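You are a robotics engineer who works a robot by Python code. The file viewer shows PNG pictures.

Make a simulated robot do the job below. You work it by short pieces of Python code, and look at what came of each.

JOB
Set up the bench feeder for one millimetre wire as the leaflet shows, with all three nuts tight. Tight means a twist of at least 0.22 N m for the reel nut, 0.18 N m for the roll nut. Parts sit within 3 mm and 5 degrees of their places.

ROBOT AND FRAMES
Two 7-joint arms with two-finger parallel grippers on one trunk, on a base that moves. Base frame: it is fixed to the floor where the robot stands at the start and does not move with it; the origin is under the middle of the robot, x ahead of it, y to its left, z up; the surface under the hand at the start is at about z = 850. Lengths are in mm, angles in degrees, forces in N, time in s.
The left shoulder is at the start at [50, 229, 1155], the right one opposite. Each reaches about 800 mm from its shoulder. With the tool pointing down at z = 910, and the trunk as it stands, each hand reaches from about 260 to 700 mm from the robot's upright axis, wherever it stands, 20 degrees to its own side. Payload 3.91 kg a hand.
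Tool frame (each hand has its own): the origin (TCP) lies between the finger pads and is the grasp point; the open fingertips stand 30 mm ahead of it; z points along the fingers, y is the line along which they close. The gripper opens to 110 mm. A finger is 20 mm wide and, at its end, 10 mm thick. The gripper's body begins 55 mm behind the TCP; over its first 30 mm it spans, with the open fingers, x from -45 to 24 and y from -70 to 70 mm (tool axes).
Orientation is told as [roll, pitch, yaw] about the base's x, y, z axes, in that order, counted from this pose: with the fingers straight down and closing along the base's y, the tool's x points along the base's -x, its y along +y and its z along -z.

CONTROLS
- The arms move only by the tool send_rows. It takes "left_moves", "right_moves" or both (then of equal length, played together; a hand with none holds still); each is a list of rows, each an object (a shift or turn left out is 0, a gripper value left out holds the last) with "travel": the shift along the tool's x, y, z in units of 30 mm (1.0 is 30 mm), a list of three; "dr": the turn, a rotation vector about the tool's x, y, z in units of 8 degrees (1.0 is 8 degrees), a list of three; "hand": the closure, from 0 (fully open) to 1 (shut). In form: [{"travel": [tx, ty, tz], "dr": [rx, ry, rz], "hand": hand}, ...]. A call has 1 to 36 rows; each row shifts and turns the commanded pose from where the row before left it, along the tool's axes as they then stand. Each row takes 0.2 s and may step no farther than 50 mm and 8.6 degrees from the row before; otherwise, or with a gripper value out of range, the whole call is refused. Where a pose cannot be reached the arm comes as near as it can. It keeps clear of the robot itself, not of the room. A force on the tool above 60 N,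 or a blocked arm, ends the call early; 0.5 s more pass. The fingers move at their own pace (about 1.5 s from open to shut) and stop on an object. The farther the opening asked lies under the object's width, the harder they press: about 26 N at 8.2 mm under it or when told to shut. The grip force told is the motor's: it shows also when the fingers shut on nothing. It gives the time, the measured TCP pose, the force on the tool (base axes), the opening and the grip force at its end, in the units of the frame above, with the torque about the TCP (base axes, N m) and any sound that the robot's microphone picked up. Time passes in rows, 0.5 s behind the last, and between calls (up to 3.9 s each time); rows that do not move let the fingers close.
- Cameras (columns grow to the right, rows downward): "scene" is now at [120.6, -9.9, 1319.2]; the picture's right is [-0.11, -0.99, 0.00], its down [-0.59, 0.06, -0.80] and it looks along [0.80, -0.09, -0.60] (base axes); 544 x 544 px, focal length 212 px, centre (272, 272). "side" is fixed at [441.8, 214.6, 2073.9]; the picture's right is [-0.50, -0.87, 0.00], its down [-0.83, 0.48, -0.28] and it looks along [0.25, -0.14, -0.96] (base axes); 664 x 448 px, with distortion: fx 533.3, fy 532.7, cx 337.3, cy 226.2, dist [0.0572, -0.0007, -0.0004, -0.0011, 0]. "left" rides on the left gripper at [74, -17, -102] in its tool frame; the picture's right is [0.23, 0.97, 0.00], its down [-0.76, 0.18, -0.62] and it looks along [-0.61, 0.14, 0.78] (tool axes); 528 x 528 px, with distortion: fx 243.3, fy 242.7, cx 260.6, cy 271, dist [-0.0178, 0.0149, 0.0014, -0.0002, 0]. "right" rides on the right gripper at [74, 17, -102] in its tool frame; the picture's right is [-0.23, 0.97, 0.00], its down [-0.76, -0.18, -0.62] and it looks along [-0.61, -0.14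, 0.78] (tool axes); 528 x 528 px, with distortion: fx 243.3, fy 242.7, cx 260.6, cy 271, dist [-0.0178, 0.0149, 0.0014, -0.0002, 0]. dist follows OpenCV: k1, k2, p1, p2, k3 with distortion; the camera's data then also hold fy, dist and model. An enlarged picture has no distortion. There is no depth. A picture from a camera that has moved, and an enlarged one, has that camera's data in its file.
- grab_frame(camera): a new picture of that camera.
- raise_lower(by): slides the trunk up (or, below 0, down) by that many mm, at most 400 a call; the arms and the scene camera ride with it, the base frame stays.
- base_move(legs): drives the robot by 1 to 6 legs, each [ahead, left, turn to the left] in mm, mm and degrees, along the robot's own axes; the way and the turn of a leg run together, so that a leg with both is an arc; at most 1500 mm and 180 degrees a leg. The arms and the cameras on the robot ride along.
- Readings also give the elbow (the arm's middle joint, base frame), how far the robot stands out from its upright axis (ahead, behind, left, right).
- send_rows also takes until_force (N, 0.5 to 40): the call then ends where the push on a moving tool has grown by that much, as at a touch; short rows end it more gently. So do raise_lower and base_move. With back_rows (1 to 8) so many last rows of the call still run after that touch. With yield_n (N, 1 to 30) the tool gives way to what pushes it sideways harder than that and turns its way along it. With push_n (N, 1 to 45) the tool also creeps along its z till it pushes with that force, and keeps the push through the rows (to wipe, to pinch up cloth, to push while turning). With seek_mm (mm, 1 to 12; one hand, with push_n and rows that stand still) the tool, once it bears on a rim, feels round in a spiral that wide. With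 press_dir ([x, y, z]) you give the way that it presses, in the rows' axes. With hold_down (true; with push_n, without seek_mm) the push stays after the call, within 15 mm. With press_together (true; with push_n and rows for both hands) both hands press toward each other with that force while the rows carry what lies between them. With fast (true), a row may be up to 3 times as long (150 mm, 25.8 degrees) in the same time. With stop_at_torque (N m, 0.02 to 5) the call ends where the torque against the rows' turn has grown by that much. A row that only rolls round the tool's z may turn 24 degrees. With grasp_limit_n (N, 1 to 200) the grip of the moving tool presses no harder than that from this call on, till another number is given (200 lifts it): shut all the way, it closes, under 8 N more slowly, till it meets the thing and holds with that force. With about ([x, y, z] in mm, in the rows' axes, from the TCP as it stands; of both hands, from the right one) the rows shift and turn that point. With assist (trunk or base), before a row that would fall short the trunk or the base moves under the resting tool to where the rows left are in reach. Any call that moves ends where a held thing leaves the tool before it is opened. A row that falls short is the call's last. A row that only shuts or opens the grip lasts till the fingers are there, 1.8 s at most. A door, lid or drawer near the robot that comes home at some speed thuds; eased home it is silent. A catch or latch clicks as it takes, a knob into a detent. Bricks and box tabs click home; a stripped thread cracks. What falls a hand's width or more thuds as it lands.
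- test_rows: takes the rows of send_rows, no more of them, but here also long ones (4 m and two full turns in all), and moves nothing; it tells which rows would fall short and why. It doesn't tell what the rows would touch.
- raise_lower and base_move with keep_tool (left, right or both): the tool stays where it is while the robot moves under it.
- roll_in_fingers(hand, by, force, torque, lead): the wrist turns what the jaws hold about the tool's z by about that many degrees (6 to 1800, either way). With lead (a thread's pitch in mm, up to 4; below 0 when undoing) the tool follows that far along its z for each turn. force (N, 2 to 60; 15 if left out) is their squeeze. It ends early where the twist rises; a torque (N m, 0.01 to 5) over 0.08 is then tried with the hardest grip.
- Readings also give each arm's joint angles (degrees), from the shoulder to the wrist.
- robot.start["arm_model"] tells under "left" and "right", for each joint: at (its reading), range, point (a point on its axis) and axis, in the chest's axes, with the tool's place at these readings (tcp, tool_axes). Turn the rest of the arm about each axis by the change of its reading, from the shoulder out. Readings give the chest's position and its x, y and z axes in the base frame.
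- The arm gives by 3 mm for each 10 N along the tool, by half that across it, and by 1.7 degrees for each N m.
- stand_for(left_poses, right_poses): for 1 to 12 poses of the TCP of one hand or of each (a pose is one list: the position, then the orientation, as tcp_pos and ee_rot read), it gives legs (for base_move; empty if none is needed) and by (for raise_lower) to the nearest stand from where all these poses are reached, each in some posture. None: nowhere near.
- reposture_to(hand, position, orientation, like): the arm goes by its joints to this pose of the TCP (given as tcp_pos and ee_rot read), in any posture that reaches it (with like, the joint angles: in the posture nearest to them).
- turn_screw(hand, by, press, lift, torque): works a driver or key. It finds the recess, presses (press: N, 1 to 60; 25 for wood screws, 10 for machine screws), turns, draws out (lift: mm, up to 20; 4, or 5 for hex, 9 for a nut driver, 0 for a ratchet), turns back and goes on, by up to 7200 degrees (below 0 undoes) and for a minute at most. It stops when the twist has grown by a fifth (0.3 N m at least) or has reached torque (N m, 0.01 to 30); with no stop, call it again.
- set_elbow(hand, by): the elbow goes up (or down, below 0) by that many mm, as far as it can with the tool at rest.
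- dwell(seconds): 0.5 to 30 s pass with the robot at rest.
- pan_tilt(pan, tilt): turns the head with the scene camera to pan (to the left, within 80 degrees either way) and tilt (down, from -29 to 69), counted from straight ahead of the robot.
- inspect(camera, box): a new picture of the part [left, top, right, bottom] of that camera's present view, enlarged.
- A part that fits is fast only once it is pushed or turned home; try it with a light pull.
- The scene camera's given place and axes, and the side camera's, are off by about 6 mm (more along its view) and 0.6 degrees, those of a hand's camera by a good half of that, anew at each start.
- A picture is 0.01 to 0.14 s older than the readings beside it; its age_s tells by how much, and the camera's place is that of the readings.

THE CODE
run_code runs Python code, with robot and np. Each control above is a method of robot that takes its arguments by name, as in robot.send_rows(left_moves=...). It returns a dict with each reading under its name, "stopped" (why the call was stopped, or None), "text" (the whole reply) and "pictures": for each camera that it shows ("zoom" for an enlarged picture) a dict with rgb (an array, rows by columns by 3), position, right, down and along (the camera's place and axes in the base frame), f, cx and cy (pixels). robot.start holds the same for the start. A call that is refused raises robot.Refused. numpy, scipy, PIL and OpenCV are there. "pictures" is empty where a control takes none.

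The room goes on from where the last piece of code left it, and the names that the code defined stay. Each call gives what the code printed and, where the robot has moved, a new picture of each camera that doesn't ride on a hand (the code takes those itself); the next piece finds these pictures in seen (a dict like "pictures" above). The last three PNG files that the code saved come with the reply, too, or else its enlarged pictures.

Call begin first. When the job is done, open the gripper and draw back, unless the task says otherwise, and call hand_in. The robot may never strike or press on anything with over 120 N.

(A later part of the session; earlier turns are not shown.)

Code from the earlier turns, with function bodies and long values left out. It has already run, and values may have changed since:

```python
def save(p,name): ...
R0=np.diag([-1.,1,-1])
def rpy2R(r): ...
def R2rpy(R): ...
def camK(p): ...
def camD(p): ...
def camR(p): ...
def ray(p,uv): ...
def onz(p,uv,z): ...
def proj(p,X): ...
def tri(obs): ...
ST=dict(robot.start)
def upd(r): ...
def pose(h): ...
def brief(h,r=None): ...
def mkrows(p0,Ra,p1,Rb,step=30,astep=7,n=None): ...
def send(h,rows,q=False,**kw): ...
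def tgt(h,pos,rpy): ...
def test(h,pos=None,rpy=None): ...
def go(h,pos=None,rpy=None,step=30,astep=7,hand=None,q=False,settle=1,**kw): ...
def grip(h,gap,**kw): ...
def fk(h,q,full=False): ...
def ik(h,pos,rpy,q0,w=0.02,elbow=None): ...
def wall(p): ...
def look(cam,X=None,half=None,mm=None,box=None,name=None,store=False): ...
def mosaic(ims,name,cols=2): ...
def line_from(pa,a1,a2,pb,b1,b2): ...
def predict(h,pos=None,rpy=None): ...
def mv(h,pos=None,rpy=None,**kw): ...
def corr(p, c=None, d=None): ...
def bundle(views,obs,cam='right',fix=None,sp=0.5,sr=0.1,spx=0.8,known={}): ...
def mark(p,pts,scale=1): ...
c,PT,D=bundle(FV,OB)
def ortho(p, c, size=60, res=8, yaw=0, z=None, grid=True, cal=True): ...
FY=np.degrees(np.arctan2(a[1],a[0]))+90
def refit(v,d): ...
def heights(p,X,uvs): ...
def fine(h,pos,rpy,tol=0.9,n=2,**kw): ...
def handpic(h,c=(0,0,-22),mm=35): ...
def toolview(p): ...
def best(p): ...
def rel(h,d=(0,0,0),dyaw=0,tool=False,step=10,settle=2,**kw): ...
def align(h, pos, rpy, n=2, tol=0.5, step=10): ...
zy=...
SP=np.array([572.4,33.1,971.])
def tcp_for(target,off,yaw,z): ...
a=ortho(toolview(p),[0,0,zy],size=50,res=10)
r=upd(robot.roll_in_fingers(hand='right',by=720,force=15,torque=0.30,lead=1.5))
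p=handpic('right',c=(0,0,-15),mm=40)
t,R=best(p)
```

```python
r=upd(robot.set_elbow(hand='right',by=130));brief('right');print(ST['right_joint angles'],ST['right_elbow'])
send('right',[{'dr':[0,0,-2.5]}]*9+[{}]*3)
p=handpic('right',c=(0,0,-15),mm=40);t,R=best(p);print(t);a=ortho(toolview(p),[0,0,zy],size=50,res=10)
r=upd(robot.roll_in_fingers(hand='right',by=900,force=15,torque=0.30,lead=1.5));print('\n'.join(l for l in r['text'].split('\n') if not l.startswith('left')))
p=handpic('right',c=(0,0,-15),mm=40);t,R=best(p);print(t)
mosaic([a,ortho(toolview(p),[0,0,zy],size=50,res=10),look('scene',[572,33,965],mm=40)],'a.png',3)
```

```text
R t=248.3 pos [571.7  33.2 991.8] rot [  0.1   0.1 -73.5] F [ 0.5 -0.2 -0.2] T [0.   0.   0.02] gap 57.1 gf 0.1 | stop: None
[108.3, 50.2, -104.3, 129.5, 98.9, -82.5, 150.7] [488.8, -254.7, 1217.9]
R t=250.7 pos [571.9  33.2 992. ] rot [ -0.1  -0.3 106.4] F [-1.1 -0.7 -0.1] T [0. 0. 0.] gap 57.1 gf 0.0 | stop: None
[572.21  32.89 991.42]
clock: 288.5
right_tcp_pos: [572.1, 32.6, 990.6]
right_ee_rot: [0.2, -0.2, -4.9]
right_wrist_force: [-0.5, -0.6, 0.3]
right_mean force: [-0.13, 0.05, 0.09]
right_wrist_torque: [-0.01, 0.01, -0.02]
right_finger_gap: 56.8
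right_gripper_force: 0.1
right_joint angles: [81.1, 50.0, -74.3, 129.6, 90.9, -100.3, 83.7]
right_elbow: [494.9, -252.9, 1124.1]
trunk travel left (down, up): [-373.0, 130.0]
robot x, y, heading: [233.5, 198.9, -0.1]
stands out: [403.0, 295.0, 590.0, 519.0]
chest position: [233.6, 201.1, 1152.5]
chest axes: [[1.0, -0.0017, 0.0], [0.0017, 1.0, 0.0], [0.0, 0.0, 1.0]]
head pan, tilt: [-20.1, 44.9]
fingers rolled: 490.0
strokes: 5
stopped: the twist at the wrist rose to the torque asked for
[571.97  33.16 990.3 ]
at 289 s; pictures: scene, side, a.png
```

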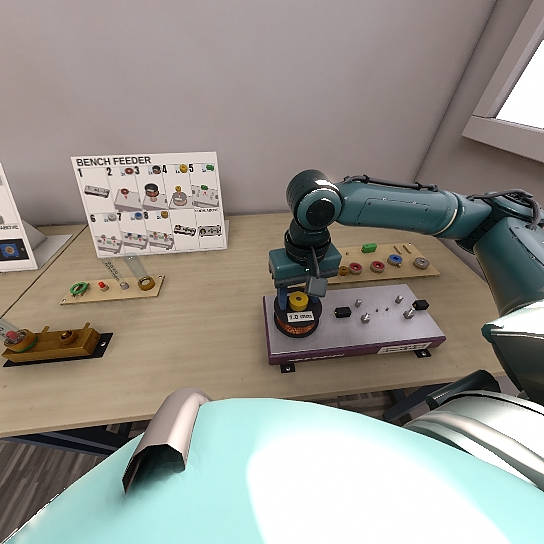

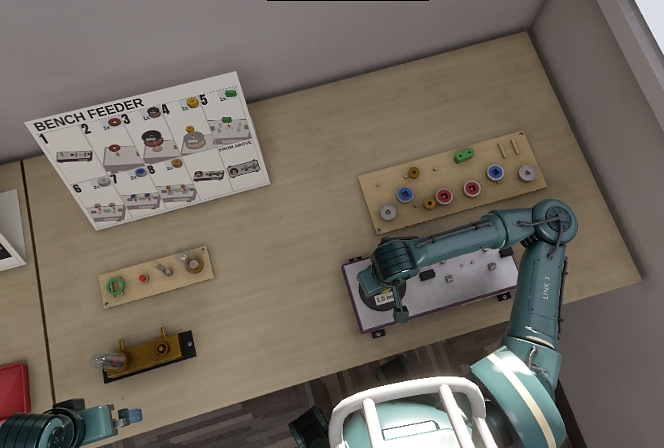

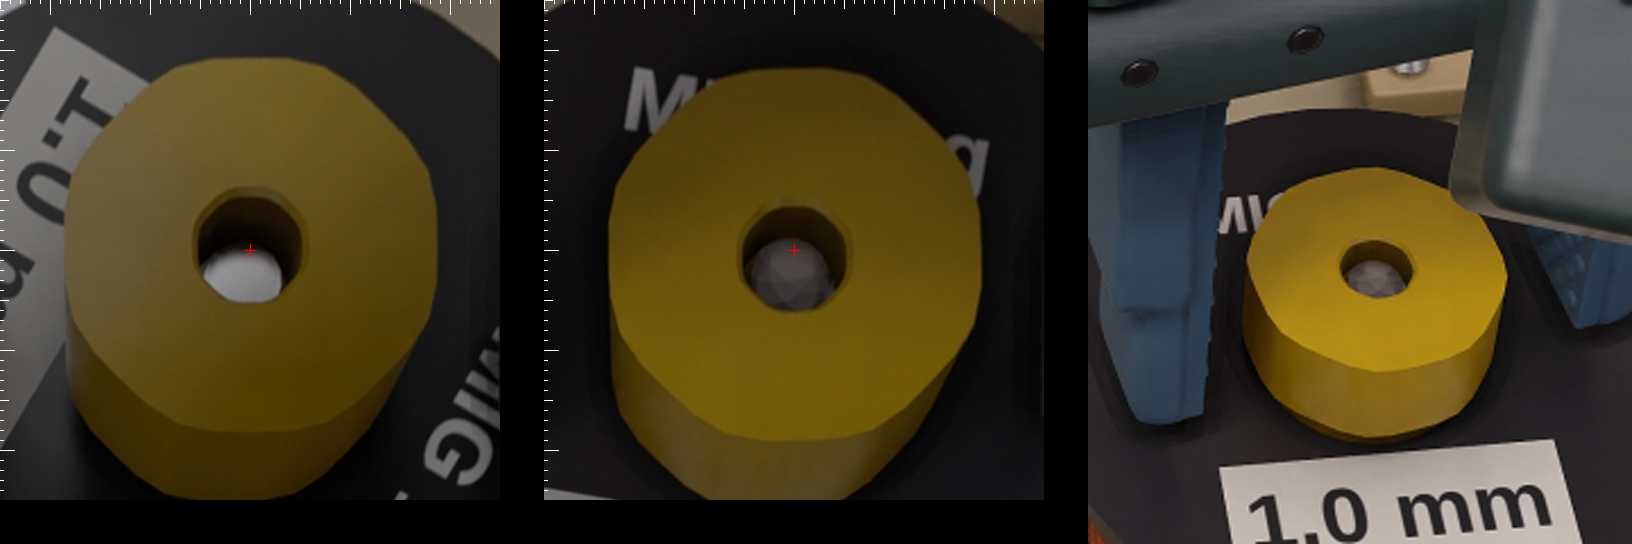

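```python
def proof(h,limit,stepdeg=0.4,n=25):
    send(h,[{'hand':1.0},{},{},{}],grasp_limit_n=200)
    out=[]
    for i in range(n):
        send(h,[{'dr':[0,0,stepdeg/8]},{}],q=True)
        T=ST[h+'_wrist_torque'][2];out.append((ST[h+'_ee_rot'][2],T))
        if T>=limit: break
    Ts=[upd(robot.dwell(seconds=0.5))[h+'_wrist_torque'][2] for k in range(4)]
    print(out,'held',Ts,'F',ST[h+'_mean force'])
    return np.mean(Ts)
p0=handpic('right',c=(0,0,-15),mm=40)
T=proof('right',0.29)
grip('right',56)
p=handpic('right',c=(0,0,-15),mm=40)
mosaic([ortho(p0,SP,z=973.5,size=50,res=10,yaw=FY),ortho(p,SP,z=973.5,size=50,res=10,yaw=FY)],'a.png')
```

```text
R t=289.9 pos [572.1  32.6 990.6] rot [ 0.2 -0.2 -4.9] F [-0.3 -0.4  0.1] T [-0.01 -0.03  0.01] gap 36.6 gf 25.7 | stop: None
[(-4.9, 0.25), (-5.2, 0.21), (-5.4, 0.28), (-6.0, 0.32)] held [0.23, 0.16, 0.1, 0.11] F [0.82, 2.57, 0.3]
R t=295.1 pos [572.6  32.  989.3] rot [ 0.1 -0.3 -6.4] F [ 0.   1.  -0.5] T [-0.01 -0.02  0.02] gap 55.5 gf 0.1 | stop: None
at 295 s; pictures: scene, side, a.png
```

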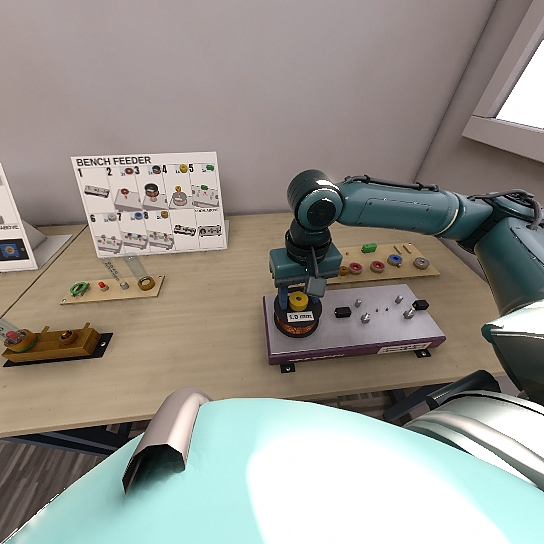

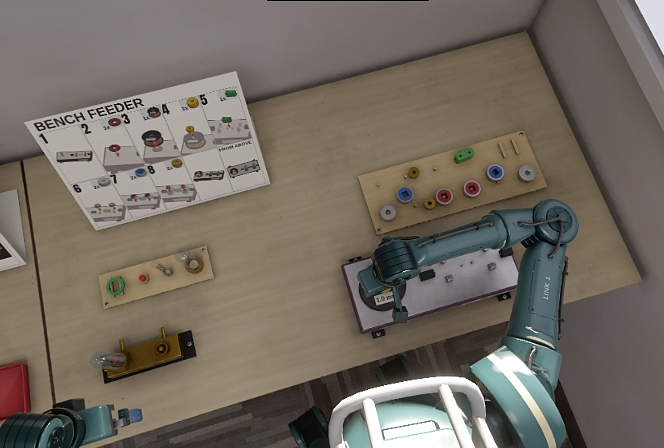

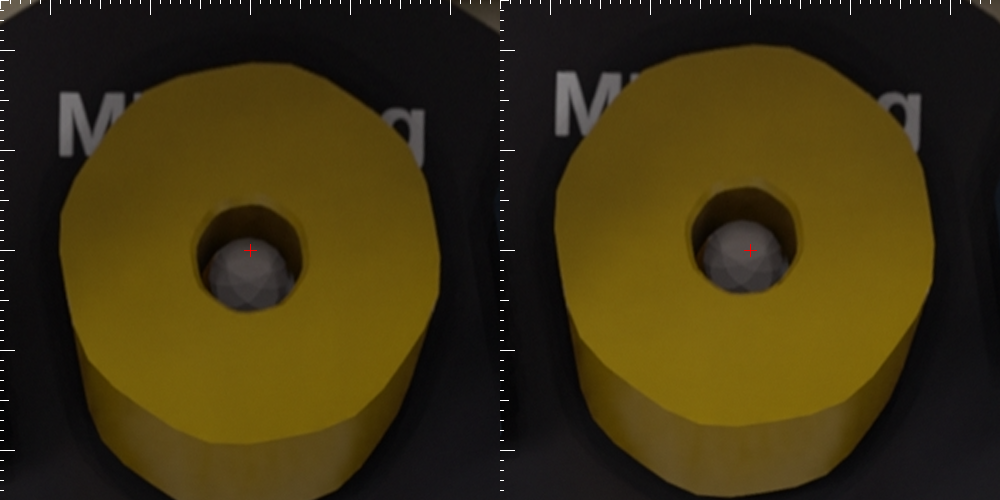

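```python
def proof(h,limit,stepdeg=1.0,n=15):
    send(h,[{'hand':1.0},{},{},{}],grasp_limit_n=200)
    out=[];hi=0
    for i in range(n):
        r=send(h,[{'dr':[0,0,stepdeg/8]}],q=True)
        T=ST[h+'_wrist_torque'][2];out.append((ST[h+'_ee_rot'][2],T,ST[h+'_finger_gap']))
        if 'sound' in r['text']: print(r['text'])
        hi=hi+1 if T>=limit else 0
        if hi>=2 or T>limit+0.08 or r['stopped']: break
    print(out);return out
p0=p
out=proof('right',0.33)
grip('right',56)
p=handpic('right',c=(0,0,-15),mm=40)
mosaic([ortho(p0,SP,z=973.5,size=50,res=10,yaw=FY),ortho(p,SP,z=973.5,size=50,res=10,yaw=FY)],'a.png')
```

```text
R t=296.6 pos [571.8  31.7 990.6] rot [ 0.2 -0.3 -6.4] F [0.6 3.4 0.7] T [-0.08  0.01  0.03] gap 36.5 gf 26.2 | stop: None
[(-6.7, 0.34, 36.5), (-7.4, 0.38, 36.5)]
R t=298.2 pos [572.3  31.6 990.6] rot [ 0.3 -0.3 -8.5] F [-0.3 -0.2 -1. ] T [ 0.02  0.03 -0.04] gap 55.8 gf 0.0 | stop: None
at 298 s; pictures: scene, side, a.png
```

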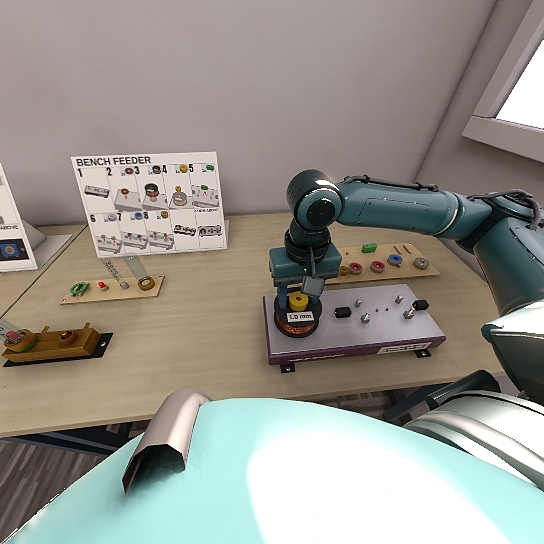

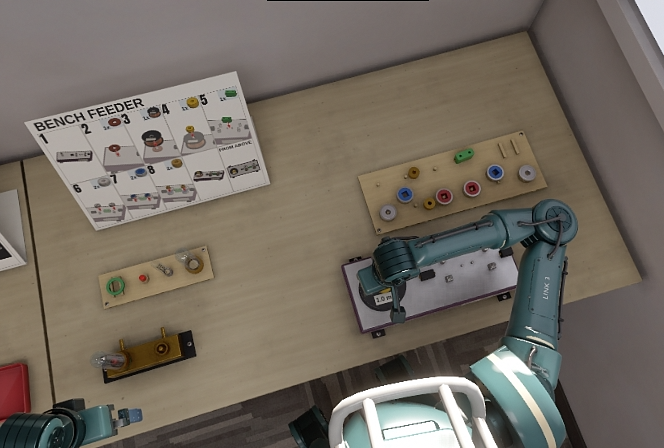

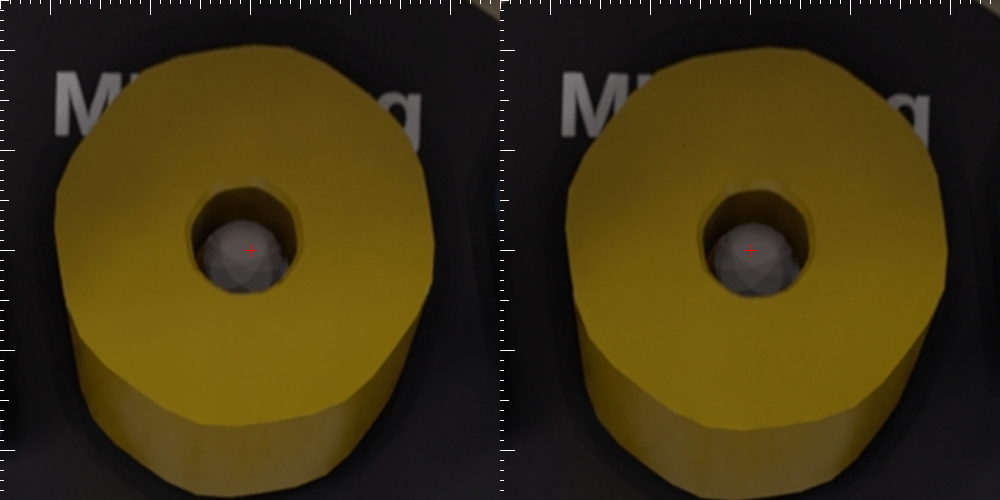

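```python
rel('right',[0,0,55],step=15)
r=upd(robot.set_elbow(hand='right',by=115));print(ST['right_joint angles'],ST['right_elbow'])
GC=(PT['gh1']+PT['gh2'])/2;a=PT['gh2']-PT['gh1'];GY=np.degrees(np.arctan2(a[1],a[0]))+180;print(GC,GY)
mv('right',[740,-300,1020],[0,0,GY],hand=1-34/110)
t,R=align('right',[GC[0],GC[1],925],[0,0,GY],n=2,step=20)
p=handpic('right',c=(0,0,-41),mm=45);t,R=best(p)
mosaic([ortho(toolview(p),[0,0,884-t[2]],size=70,res=8),look('scene',GC-[0,0,10],mm=40)],'a.png');print(ST['right_joint angles'],ST['right_elbow'])
```

```text
R t=299.5 pos [ 571.6   34.7 1046. ] rot [ 0.2 -0.3 -8.5] F [-0.7 -0.3  0.1] T [ 0.   -0.01 -0.02] gap 55.8 gf 0.0 | stop: None
[125.0, 48.2, -111.1, 127.4, 111.6, -81.2, 81.8] [466.1, -247.0, 1272.1]
[ 752.92 -317.22  884.03] 81.69168758580618
R t=304.0 pos [ 738.  -300.5 1018.8] rot [-0.1 -0.2 82. ] F [ 0.  -0.7 -0.1] T [-0.01  0.    0.01] gap 33.6 gf 0.0 | stop: None
at [ 753.01 -318.26  924.52] [ 0.11 -0.19 81.78]
[98.3, 58.4, -113.7, 57.2, 103.1, -78.6, -85.3] [458.0, -284.3, 1171.6]
at 306 s; pictures: scene, side, a.png
```

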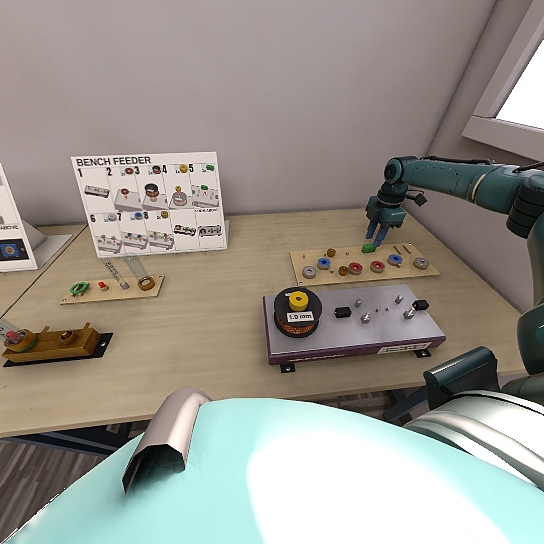

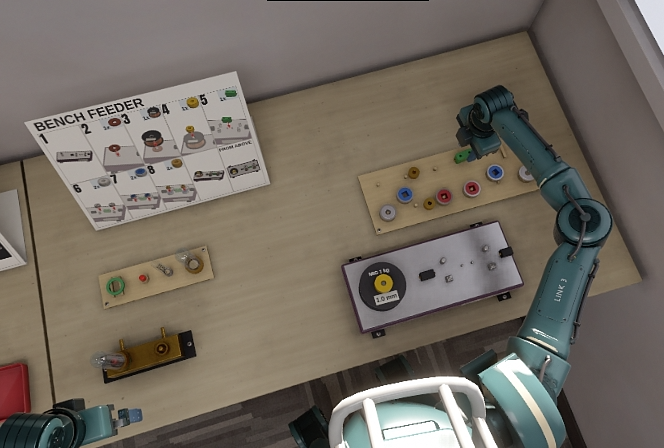

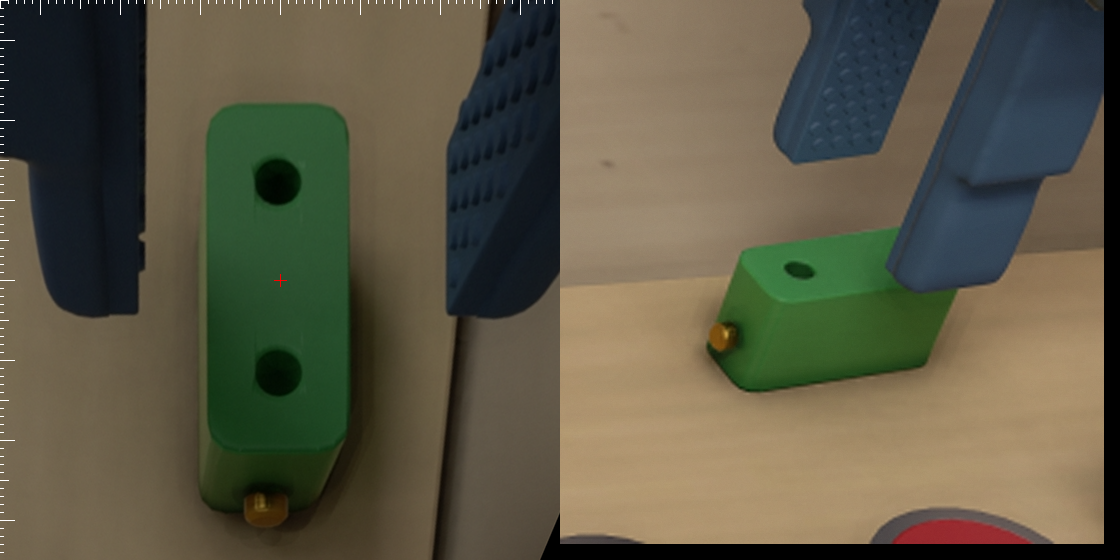

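```python
def pick(h,d,ztop,ztcp,force=15,size=60,lift=30):
    t,R=best(look(h))
    rel(h,[d[0],d[1],0],tool=True,settle=0,q=True)
    r=rel(h,[0,0,ztcp-t[2]],step=4,until_force=3)
    if r['stopped']: return None
    t1,R=best(look(h))
    send(h,[{'hand':1.0},{},{},{}],grasp_limit_n=force)
    p=handpic(h,c=(0,0,ztop-ztcp),mm=size*0.7);t,R=best(p);zz=ztop-(t[2]+t1[2])/2;print(t,zz)
    a=ortho(toolview(p),[0,0,zz],size=size,res=540/size)
    r=rel(h,[0,0,lift],step=5,until_force=8)
    p=handpic(h,c=(0,0,zz),mm=size*0.7);t,R=best(p)
    mosaic([a,ortho(toolview(p),[0,0,zz],size=size,res=540/size),look('scene',t-[0,0,25],mm=40)],'a.png',3)
    return zz
zg=pick('right',(0.4,0.25),884,895)
GP=(PT['gL']+PT['gR'])/2;print(GP)
if zg is not None and 15<ST['right_finger_gap']<20:
    mv('right',[740,-310,1000],[0,0,GY],step=20)
    mv('right',[GP[0],GP[1],1000],[0,0,FY+90],step=25,settle=3)
    t,R=align('right',[GP[0],GP[1],985],[0,0,FY+90],n=2)
    p=look('right',GP,mm=45);t,R=best(p);print(t)
    q=handpic('right',c=(0,0,zg),mm=42)
    mosaic([ortho(toolview(q),[0,0,zg],size=60,res=9),ortho(toolview(p),[0,0,GP[2]-t[2]],size=60,res=9)],'b.png')
```

```text
R t=308.7 pos [ 753.7 -318.1  897.4] rot [ 0.2 -0.2 81.7] F [ 0.9 -1.1  0. ] T [ 0.03  0.03 -0.02] gap 33.6 gf 0.1 | stop: None
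R t=310.5 pos [ 753.8 -318.1  897.4] rot [ 0.1 -0.2 81.7] F [-0.3  0.4 -0.8] T [ 0.    0.02 -0.02] gap 17.5 gf 15.1 | stop: None
[ 754.06 -317.89  896.8 ] -12.764718140274226
R t=312.3 pos [ 754.2 -319.4  927. ] rot [ 0.1 -0.2 81.7] F [-0.5 -0.5 -1.2] T [-0.03  0.   -0.01] gap 17.5 gf 15.7 | stop: None
[ 524.3  -161.48  911.68]
R t=313.7 pos [ 741.  -309.3 1001.6] rot [-0.1  0.2 81.8] F [ 0.3 -0.9  0.1] T [-0.01  0.01  0.03] gap 17.5 gf 15.2 | stop: None
R t=316.6 pos [ 523.8 -161.1  997.5] rot [-0.1  0.  75.9] F [0.3 0.5 0.9] T [ 0.01 -0.01 -0.01] gap 17.5 gf 14.9 | stop: None
at [ 523.43 -161.99  984.85] [-0.    0.02 75.95]
[ 523.43 -161.99  984.85]
at 318 s; pictures: scene, side, a.png, b.png
```

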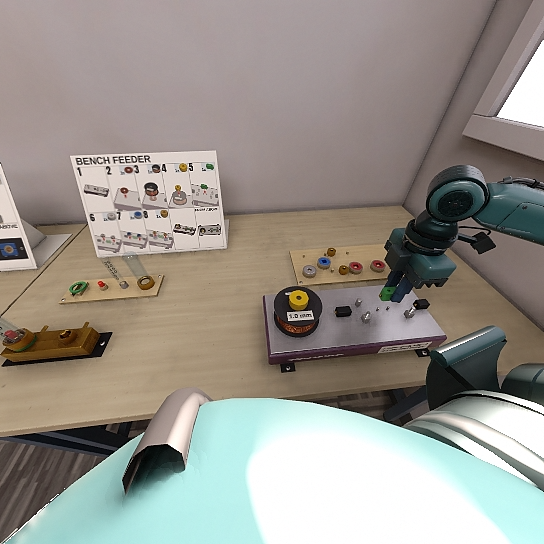

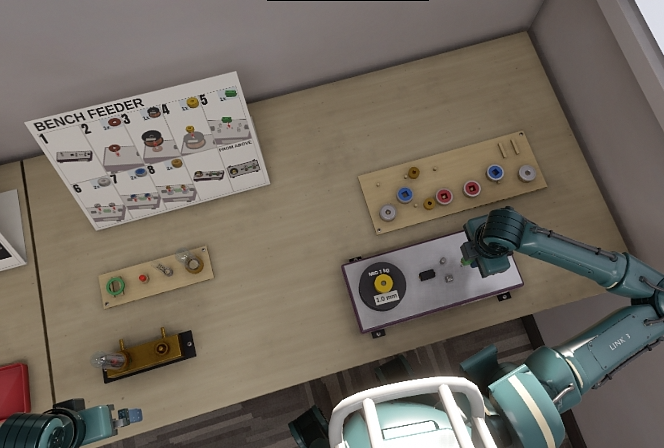

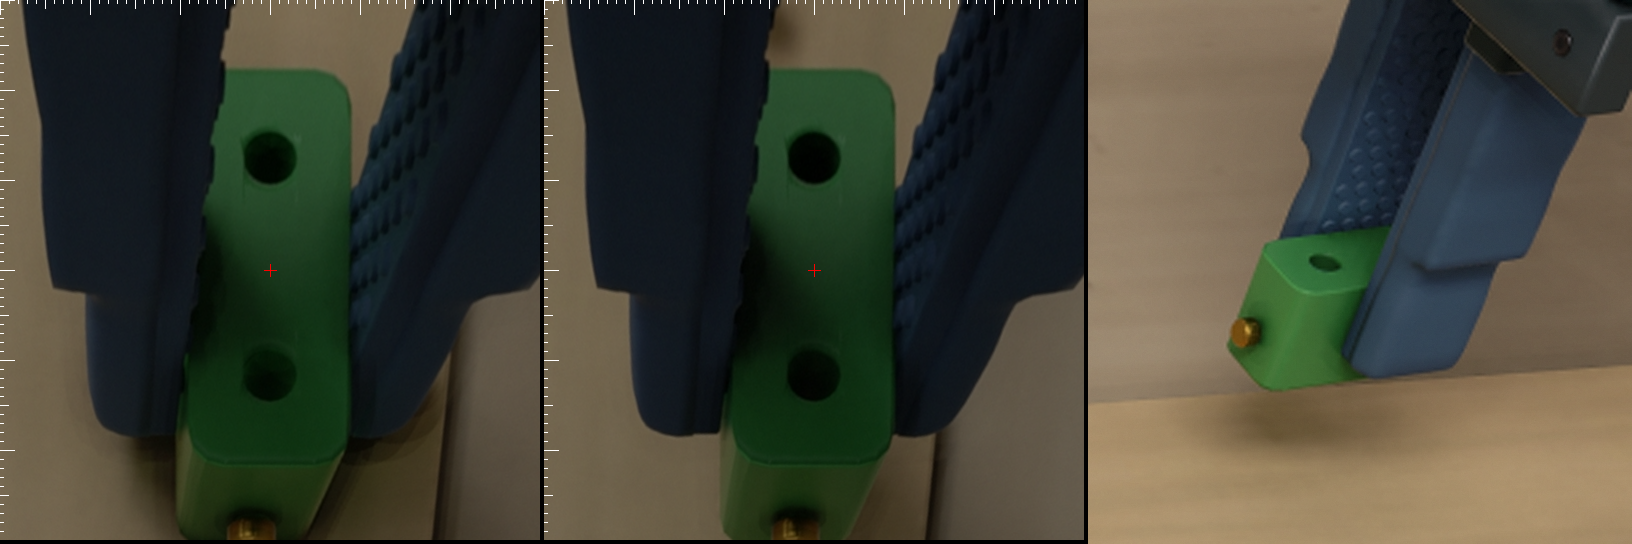

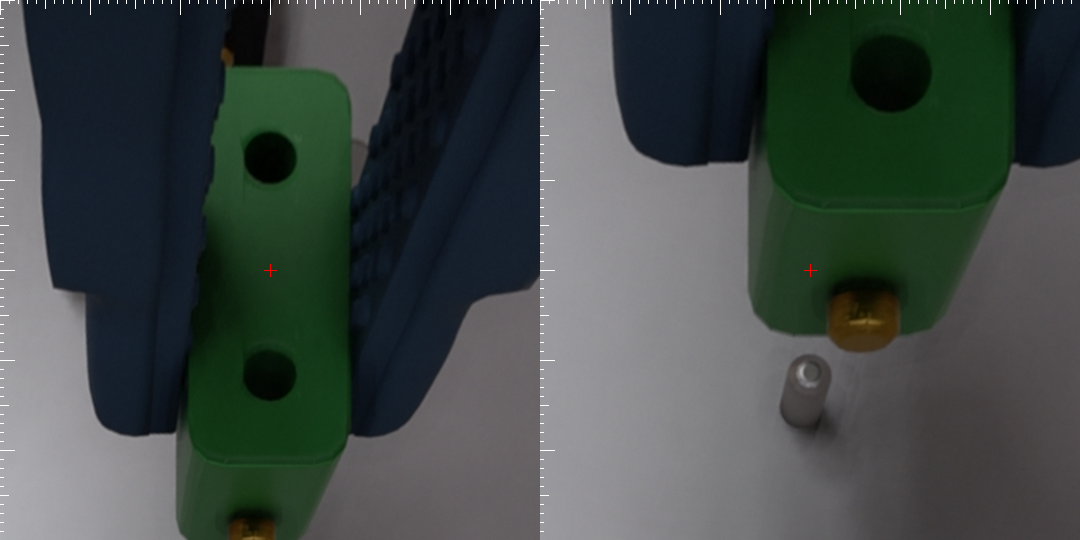

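```python
rel('right',[0.3,-0.1,0],tool=True,settle=0,q=True)
rel('right',[0,0,952-t[2]],step=8)
p=look('right',GP+[0,0,5],mm=70);t,R=best(p);print(t)
sa=look('scene',GP+[0,0,5],mm=40)
r=rel('right',[0,0,-20],step=1,until_force=4,settle=0)
q=handpic('right',c=(0,0,zg),mm=42);t,R=best(q);print(t)
mosaic([sa,ortho(toolview(q),[0,0,zg],size=60,res=9),look('scene',GP+[0,0,5],mm=40)],'b.png',3)
```

```text
R t=320.2 pos [ 524.5 -162.   951.7] rot [-0.1  0.  76. ] F [ 0.8 -0.6 -0.3] T [ 0.    0.03 -0.01] gap 17.5 gf 15.6 | stop: None
[ 525.03 -162.06  951.57]
R t=324.1 pos [ 523.6 -161.9  937.2] rot [-0.1  0.  75.9] F [-0.5 -0.6  0.5] T [0.03 0.01 0.  ] gap 17.5 gf 15.0 | stop: stopped in row 17 (right hand): the force on the tool changed by as much as was asked; the commanded pose now lies on the row's line, as far along as the tool got
[ 524.05 -162.37  937.53]
at 324 s; pictures: scene, side, b.png
```

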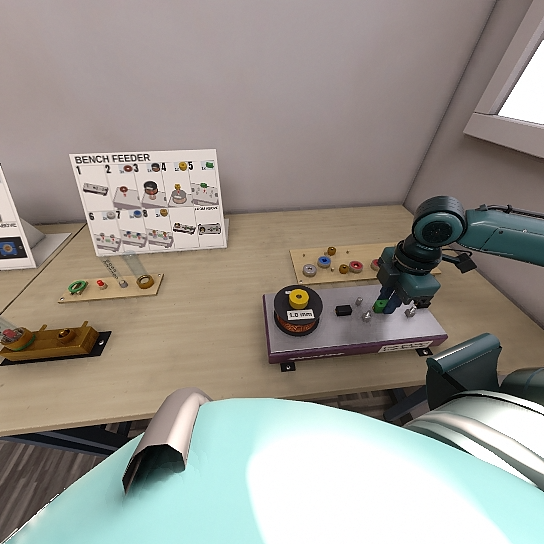

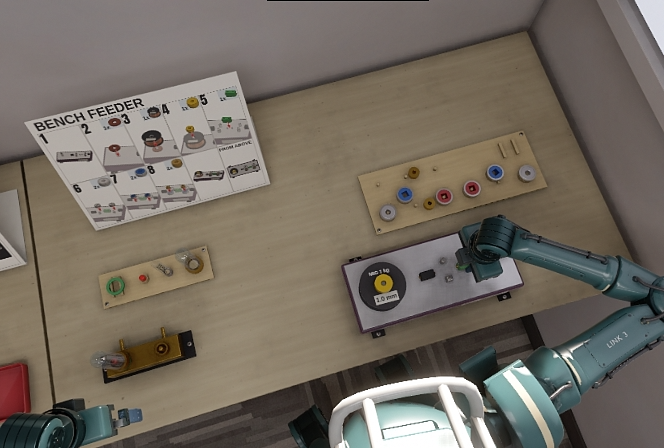

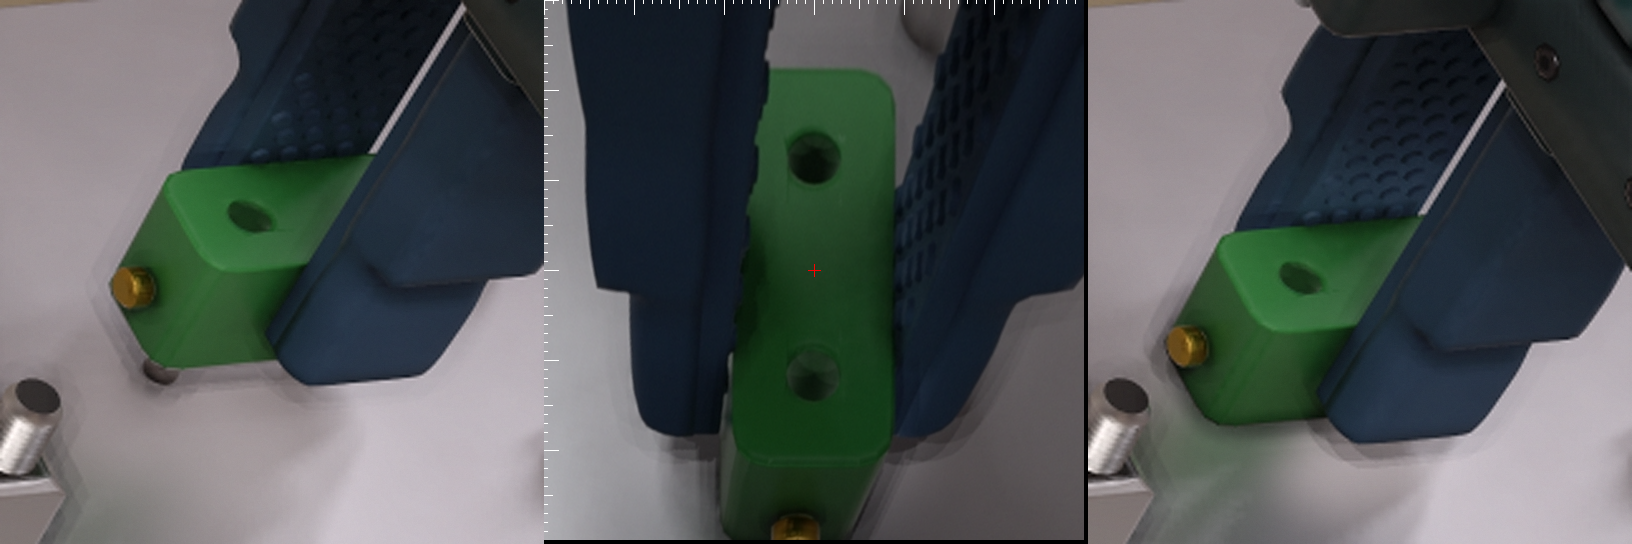

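```python
r=send('right',[{}]*5,push_n=8);print([l for l in r['text'].split('\n') if 'sound' in l or 'mean' in l], best(look('right'))[0])
grip('right',32)
rel('right',[0,0,70],step=12)
mv('right',[545,-167,1010],[0,0,FY],hand=0,settle=4);print(ST['right_joint angles'],ST['right_elbow'],wall(ST['right_elbow']))
p=look('right',GP,mm=115)
FC=GP.copy()
mosaic([ortho(p,GP,z=916,size=220,res=4,yaw=FY)[240:640],ortho(p,GP,z=924,size=220,res=4,yaw=FY)[240:640]],'a.png',1)
s=look('scene',GP,mm=90,name='b.png')
U=np.array([np.sin(np.radians(FY)),-np.cos(np.radians(FY)),0]);V=np.array([np.cos(np.radians(FY)),np.sin(np.radians(FY)),0])
for k in('pinL','pinR','studL','studR','spindle'): print(k,(PT[k]-GP)@U,(PT[k]-GP)@V)
```

```text
R t=325.3 pos [ 523.7 -162.   937.1] rot [ 0.1 -0.2 76. ] F [-1.9 -1.2  7.1] T [ 0.   -0.04  0.01] gap 17.5 gf 15.1 | stop: None
['left_mean force: [-0.15, -0.01, -0.07]', 'right_mean force: [0.09, -1.7, 7.17]'] [ 524.47 -161.76  936.82]
R t=326.8 pos [ 523.7 -162.   937.2] rot [ 0.2 -0.1 76. ] F [-0.2 -0.4 -1.4] T [-0.03  0.   -0.02] gap 32.3 gf 0.1 | stop: None
R t=328.4 pos [ 523.8 -161.9 1005.4] rot [ 0.1 -0.1 76. ] F [-0.3  0.7  0.2] T [-0.01 -0.01 -0.02] gap 32.3 gf 0.1 | stop: None
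R t=331.9 pos [ 543.9 -167.1 1011. ] rot [  0.2   0.  -14.2] F [-0.2 -0.9  0.5] T [ 0.   -0.03 -0.04] gap 109.8 gf 0.0 | stop: None
[108.0, 90.0, -96.3, 128.3, 97.4, -99.0, 53.1] [304.4, -335.8, 1147.2] 158.18252427184464
pinL -50.35880785663588 20.78235349909765
pinR 50.23118588146458 20.75818513583737
studL -50.391574617190386 -20.97018788274044
studR 50.30600162999045 -20.94601951948005
spindle -200.58094629084886 -0.9228527349598187
at 332 s; pictures: scene, side, a.png, b.png
```

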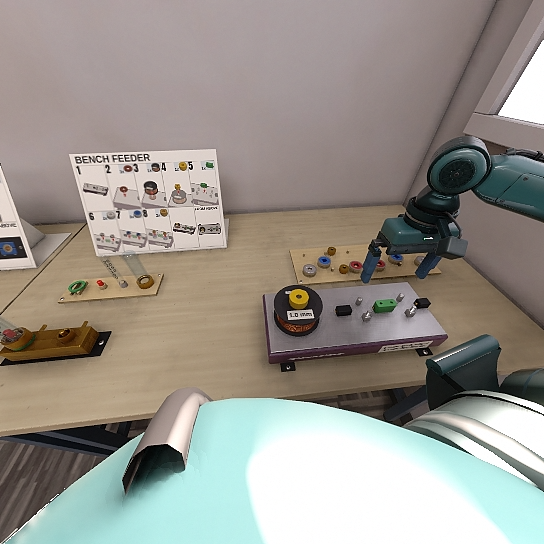

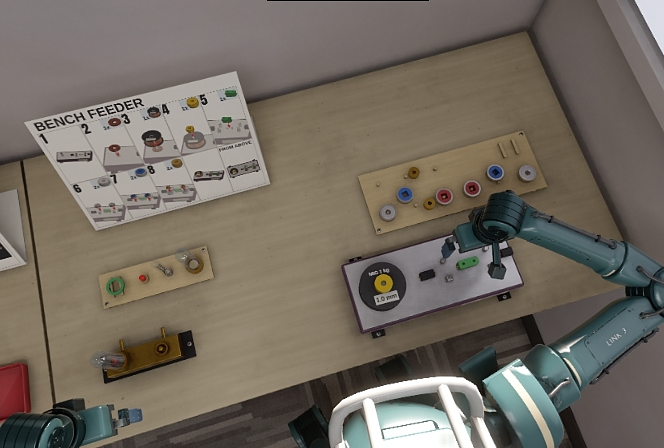

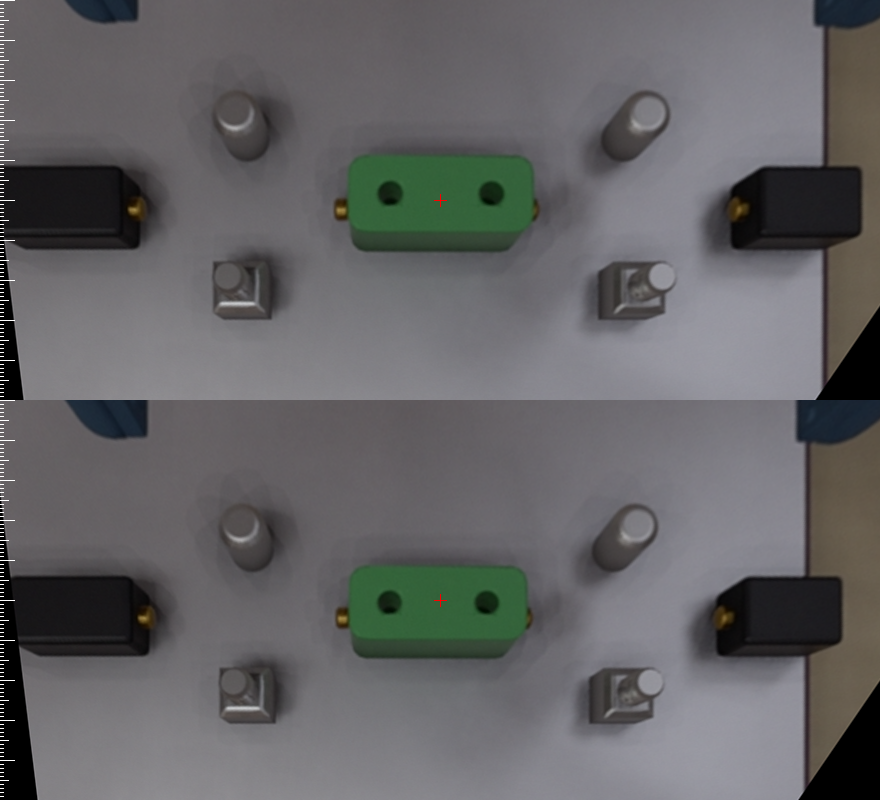

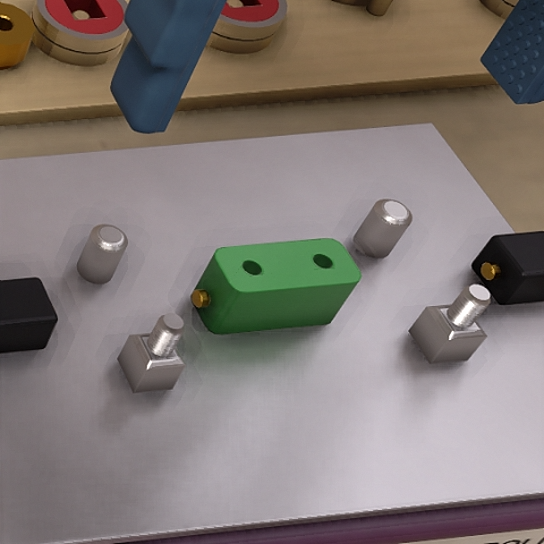

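```python
mv('right',[640,-130,1010],[0,0,FY],hand=1-50/110)
r=upd(robot.base_move(legs=[[-28,-35,0]]));print(ST['robot x, y, heading'])
r=upd(robot.set_elbow(hand='right',by=70));print(ST['right_joint angles'],ST['right_elbow'])
def hover(X,off,yaw,ztop,size=70,z=None):
    z=z or ztop+42
    c=tcp_for(X,off,yaw,z)
    mv('right',[c[0],c[1],max(z+40,pose('right')[0][2])],[0,0,yaw],q=True)
    t,R=align('right',c,[0,0,yaw],n=2,step=20)
    p=handpic('right',c=(off[0],off[1],ztop-z),mm=size*0.65);t,R=best(p)
    mosaic([ortho(toolview(p),[off[0],off[1],ztop-t[2]],size=size,res=560/size),look('scene',[X[0],X[1],ztop-5],mm=45)],'a.png');print(ST['right_joint angles'],ST['right_elbow'],wall(ST['right_elbow']))
    return t
t=hover(PT['greyL'],(-3.5,0),FY,874.5)
```

```text
R t=333.4 pos [ 641.3 -129.3 1009.2] rot [ -0.2  -0.1 -13.6] F [0.6 0.4 0.1] T [-0.01  0.03 -0.04] gap 76.6 gf 0.1 | stop: None
[205.5, 167.2, -0.2]
[133.6, 64.3, -134.3, 112.1, 104.8, -80.3, 53.2] [371.5, -337.4, 1245.7]
at [727.5  -81.91 915.7 ] [  0.42  -0.01 -14.35]
[106.0, 39.6, -123.5, 85.8, 105.2, -68.1, 53.9] [496.2, -249.1, 1213.8] 287.9796116504855
at 340 s; pictures: scene, side, a.png
```

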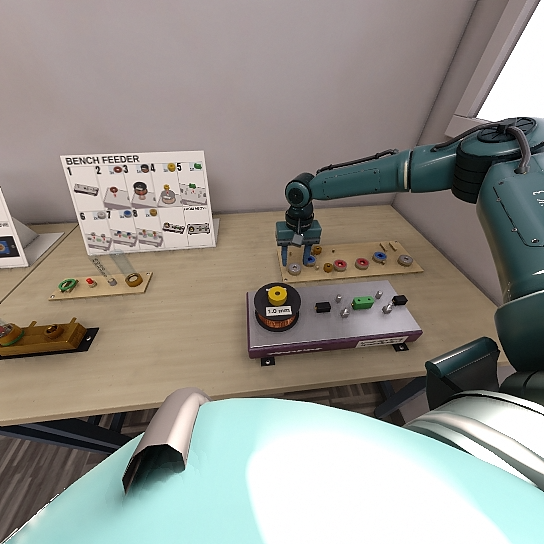

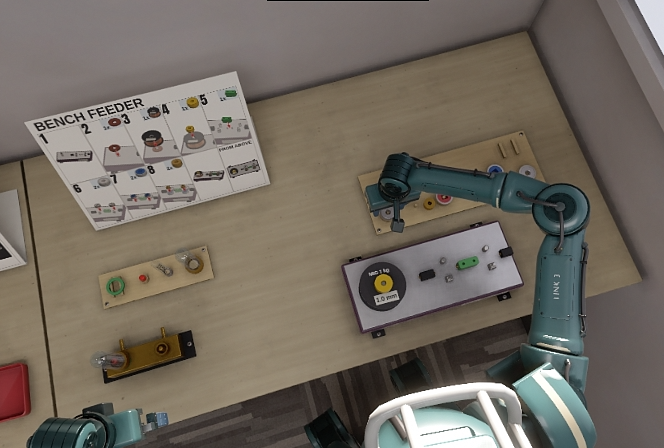

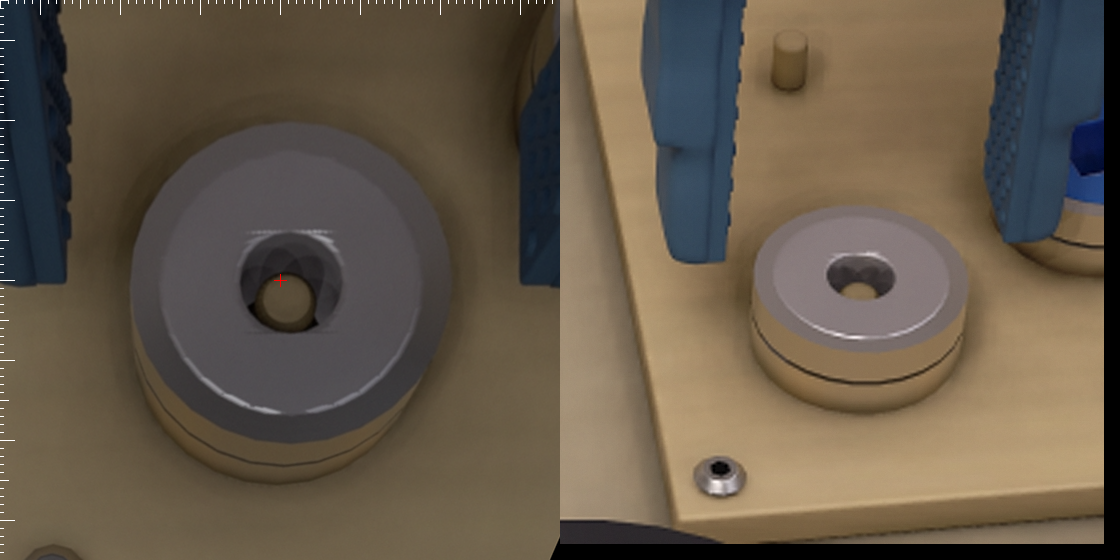

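```python
def refview(target,off,depth,refs,size=24,res=18):
    t,R=best(look('right'));ims=[]
    ts=np.array(target,float)-R@R0@np.array([off[0],off[1],-depth]);ts[2]=t[2]
    for X in refs:
        p=look('right',X,mm=size*0.8)
        ims.append(ortho(toolview(p),R0@R.T@(np.array(X)-ts),size=size,res=res))
    print('hand at',t,'wanted',ts,'pose says shift (tool view)',(R0@R.T@(ts-t)))
    return ims
zr=pick('right',(-0.2,-1.4),874.5,892.5)
if zr is not None and 37<ST['right_finger_gap']<42:
    off=(-3.5,0)
    mv('right',[720,-90,985],[0,0,FY],step=20)
    mv('right',tcp_for(PT['pinL'],off,FY,985),[0,0,FY],step=25)
    t,R=align('right',tcp_for(PT['pinL'],off,FY,963),[0,0,FY],n=2)
    q=handpic('right',c=(-3.5,0,zr),mm=32)
    mosaic([ortho(toolview(q),[-3.5,0,zr],size=48,res=9)]+refview(PT['pinL'],off,32,[PT['studL'],PT['studR']]),'b.png',3)
```

```text
R t=342.2 pos [727.5 -82.8 892.3] rot [  0.4   0.  -14.3] F [0.6 1.3 0.5] T [ 0.   -0.02  0.  ] gap 50.0 gf 0.0 | stop: None
R t=343.8 pos [727.6 -82.7 892.4] rot [  0.4  -0.1 -14. ] F [-0.2 -0.1  0.2] T [-0.02  0.03  0.02] gap 39.5 gf 15.4 | stop: None
[728.57 -83.34 892.  ] -17.891293516733185
R t=345.6 pos [727.2 -84.1 922. ] rot [  0.4   0.  -14. ] F [ 0.6  0.1 -2.1] T [-0.02  0.02 -0.01] gap 39.5 gf 15.5 | stop: None
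R t=347.0 pos [720.2 -87.9 985.2] rot [ -0.1  -0.1 -14.4] F [ 0.2 -0.6 -1.7] T [ 0.05 -0.04 -0.01] gap 39.5 gf 15.0 | stop: None
R t=348.9 pos [ 557.7 -119.6  984.8] rot [  0.    0.  -13.9] F [-0.6  0.2 -1.6] T [-0.01 -0.02  0.02] gap 39.5 gf 15.4 | stop: None
at [ 560.15 -117.37  964.64] [  0.14   0.01 -14.3 ]
hand at [ 560.15 -117.37  964.64] wanted [ 560.09 -118.63  964.64] pose says shift (tool view) [ 0.25 -1.24  0.  ]
at 351 s; pictures: scene, side, a.png, b.png
```

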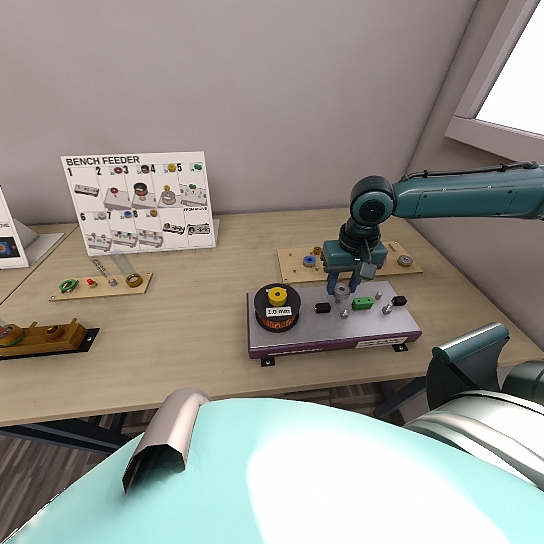

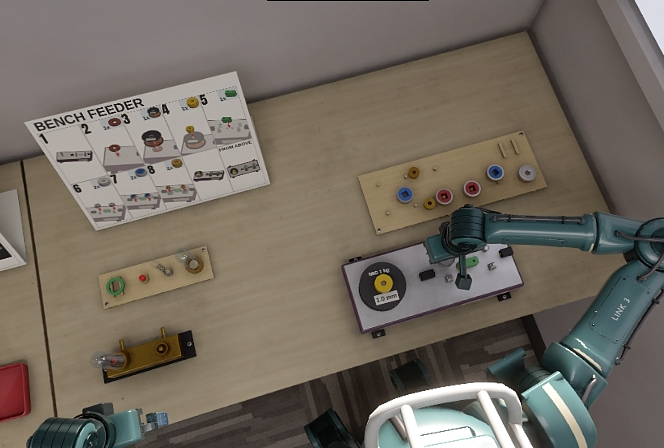

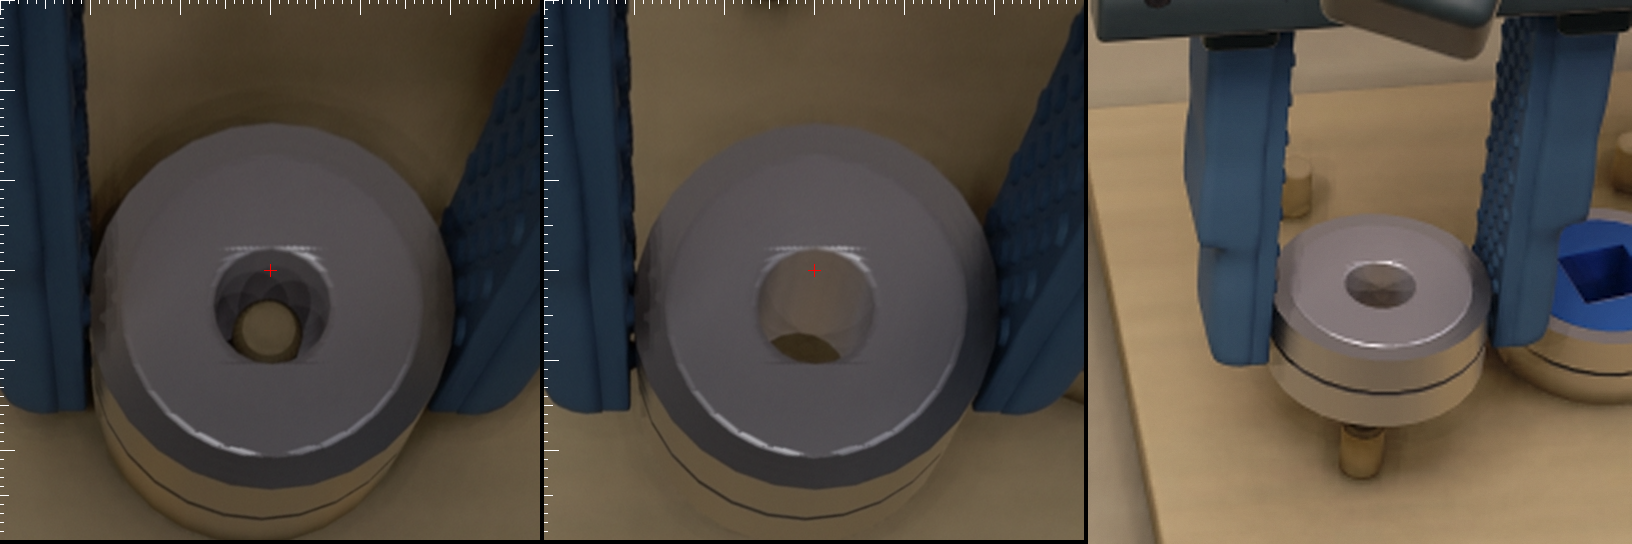

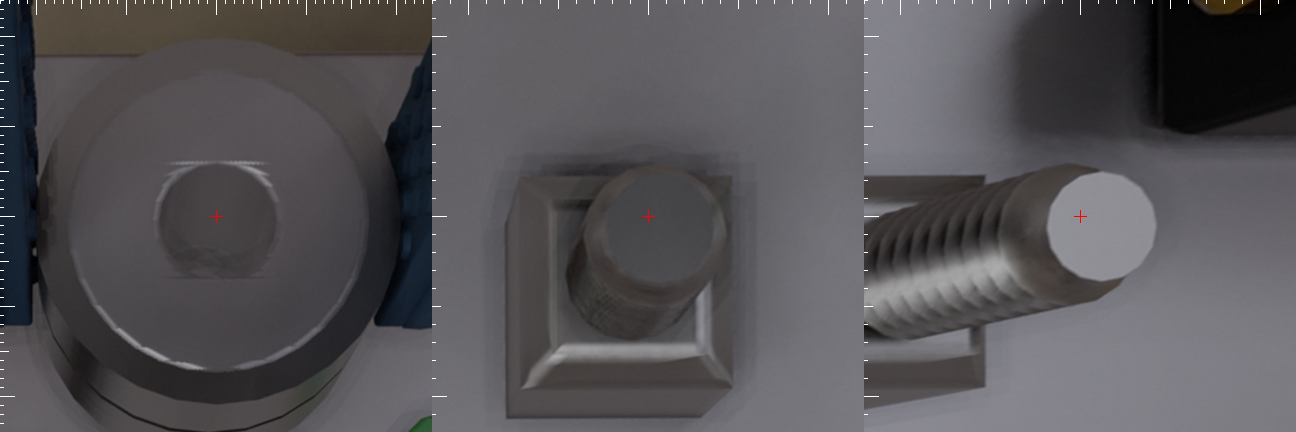

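```python
def place(d,zfree,zexp,zz,off,force=4,size=48):
    t,R=best(look('right'))
    rel('right',[d[0],d[1],0],tool=True,settle=0,q=True)
    r=rel('right',[0,0,zfree-t[2]],step=4,until_force=force,settle=0,q=True)
    if not r['stopped']:
        r=rel('right',[0,0,zexp-4-zfree],step=1,until_force=force,settle=0)
    else: brief('right')
    q=handpic('right',c=(off[0],off[1],zz),mm=size*0.7);t,R=best(q);print(t,'expected z',zexp)
    mosaic([ortho(toolview(q),[off[0],off[1],zz],size=size,res=540/size),look('scene',t-[0,0,22],mm=50)],'b.png')
    return t
t=place((-0.15,-0.45),954,932.3,zr,off)
```

```text
R t=355.3 pos [ 560.2 -119.2  940.7] rot [  0.   -0.1 -14.4] F [-0.8  0.1 -2.2] T [ 0.01 -0.01  0.02] gap 39.5 gf 15.6 | stop: stopped in row 14 (right hand): the force on the tool changed by as much as was asked; the commanded pose now lies on the row's line, as far along as the tool got
[ 560.79 -118.74  941.05] expected z 932.3
at 355 s; pictures: scene, side, b.png
```

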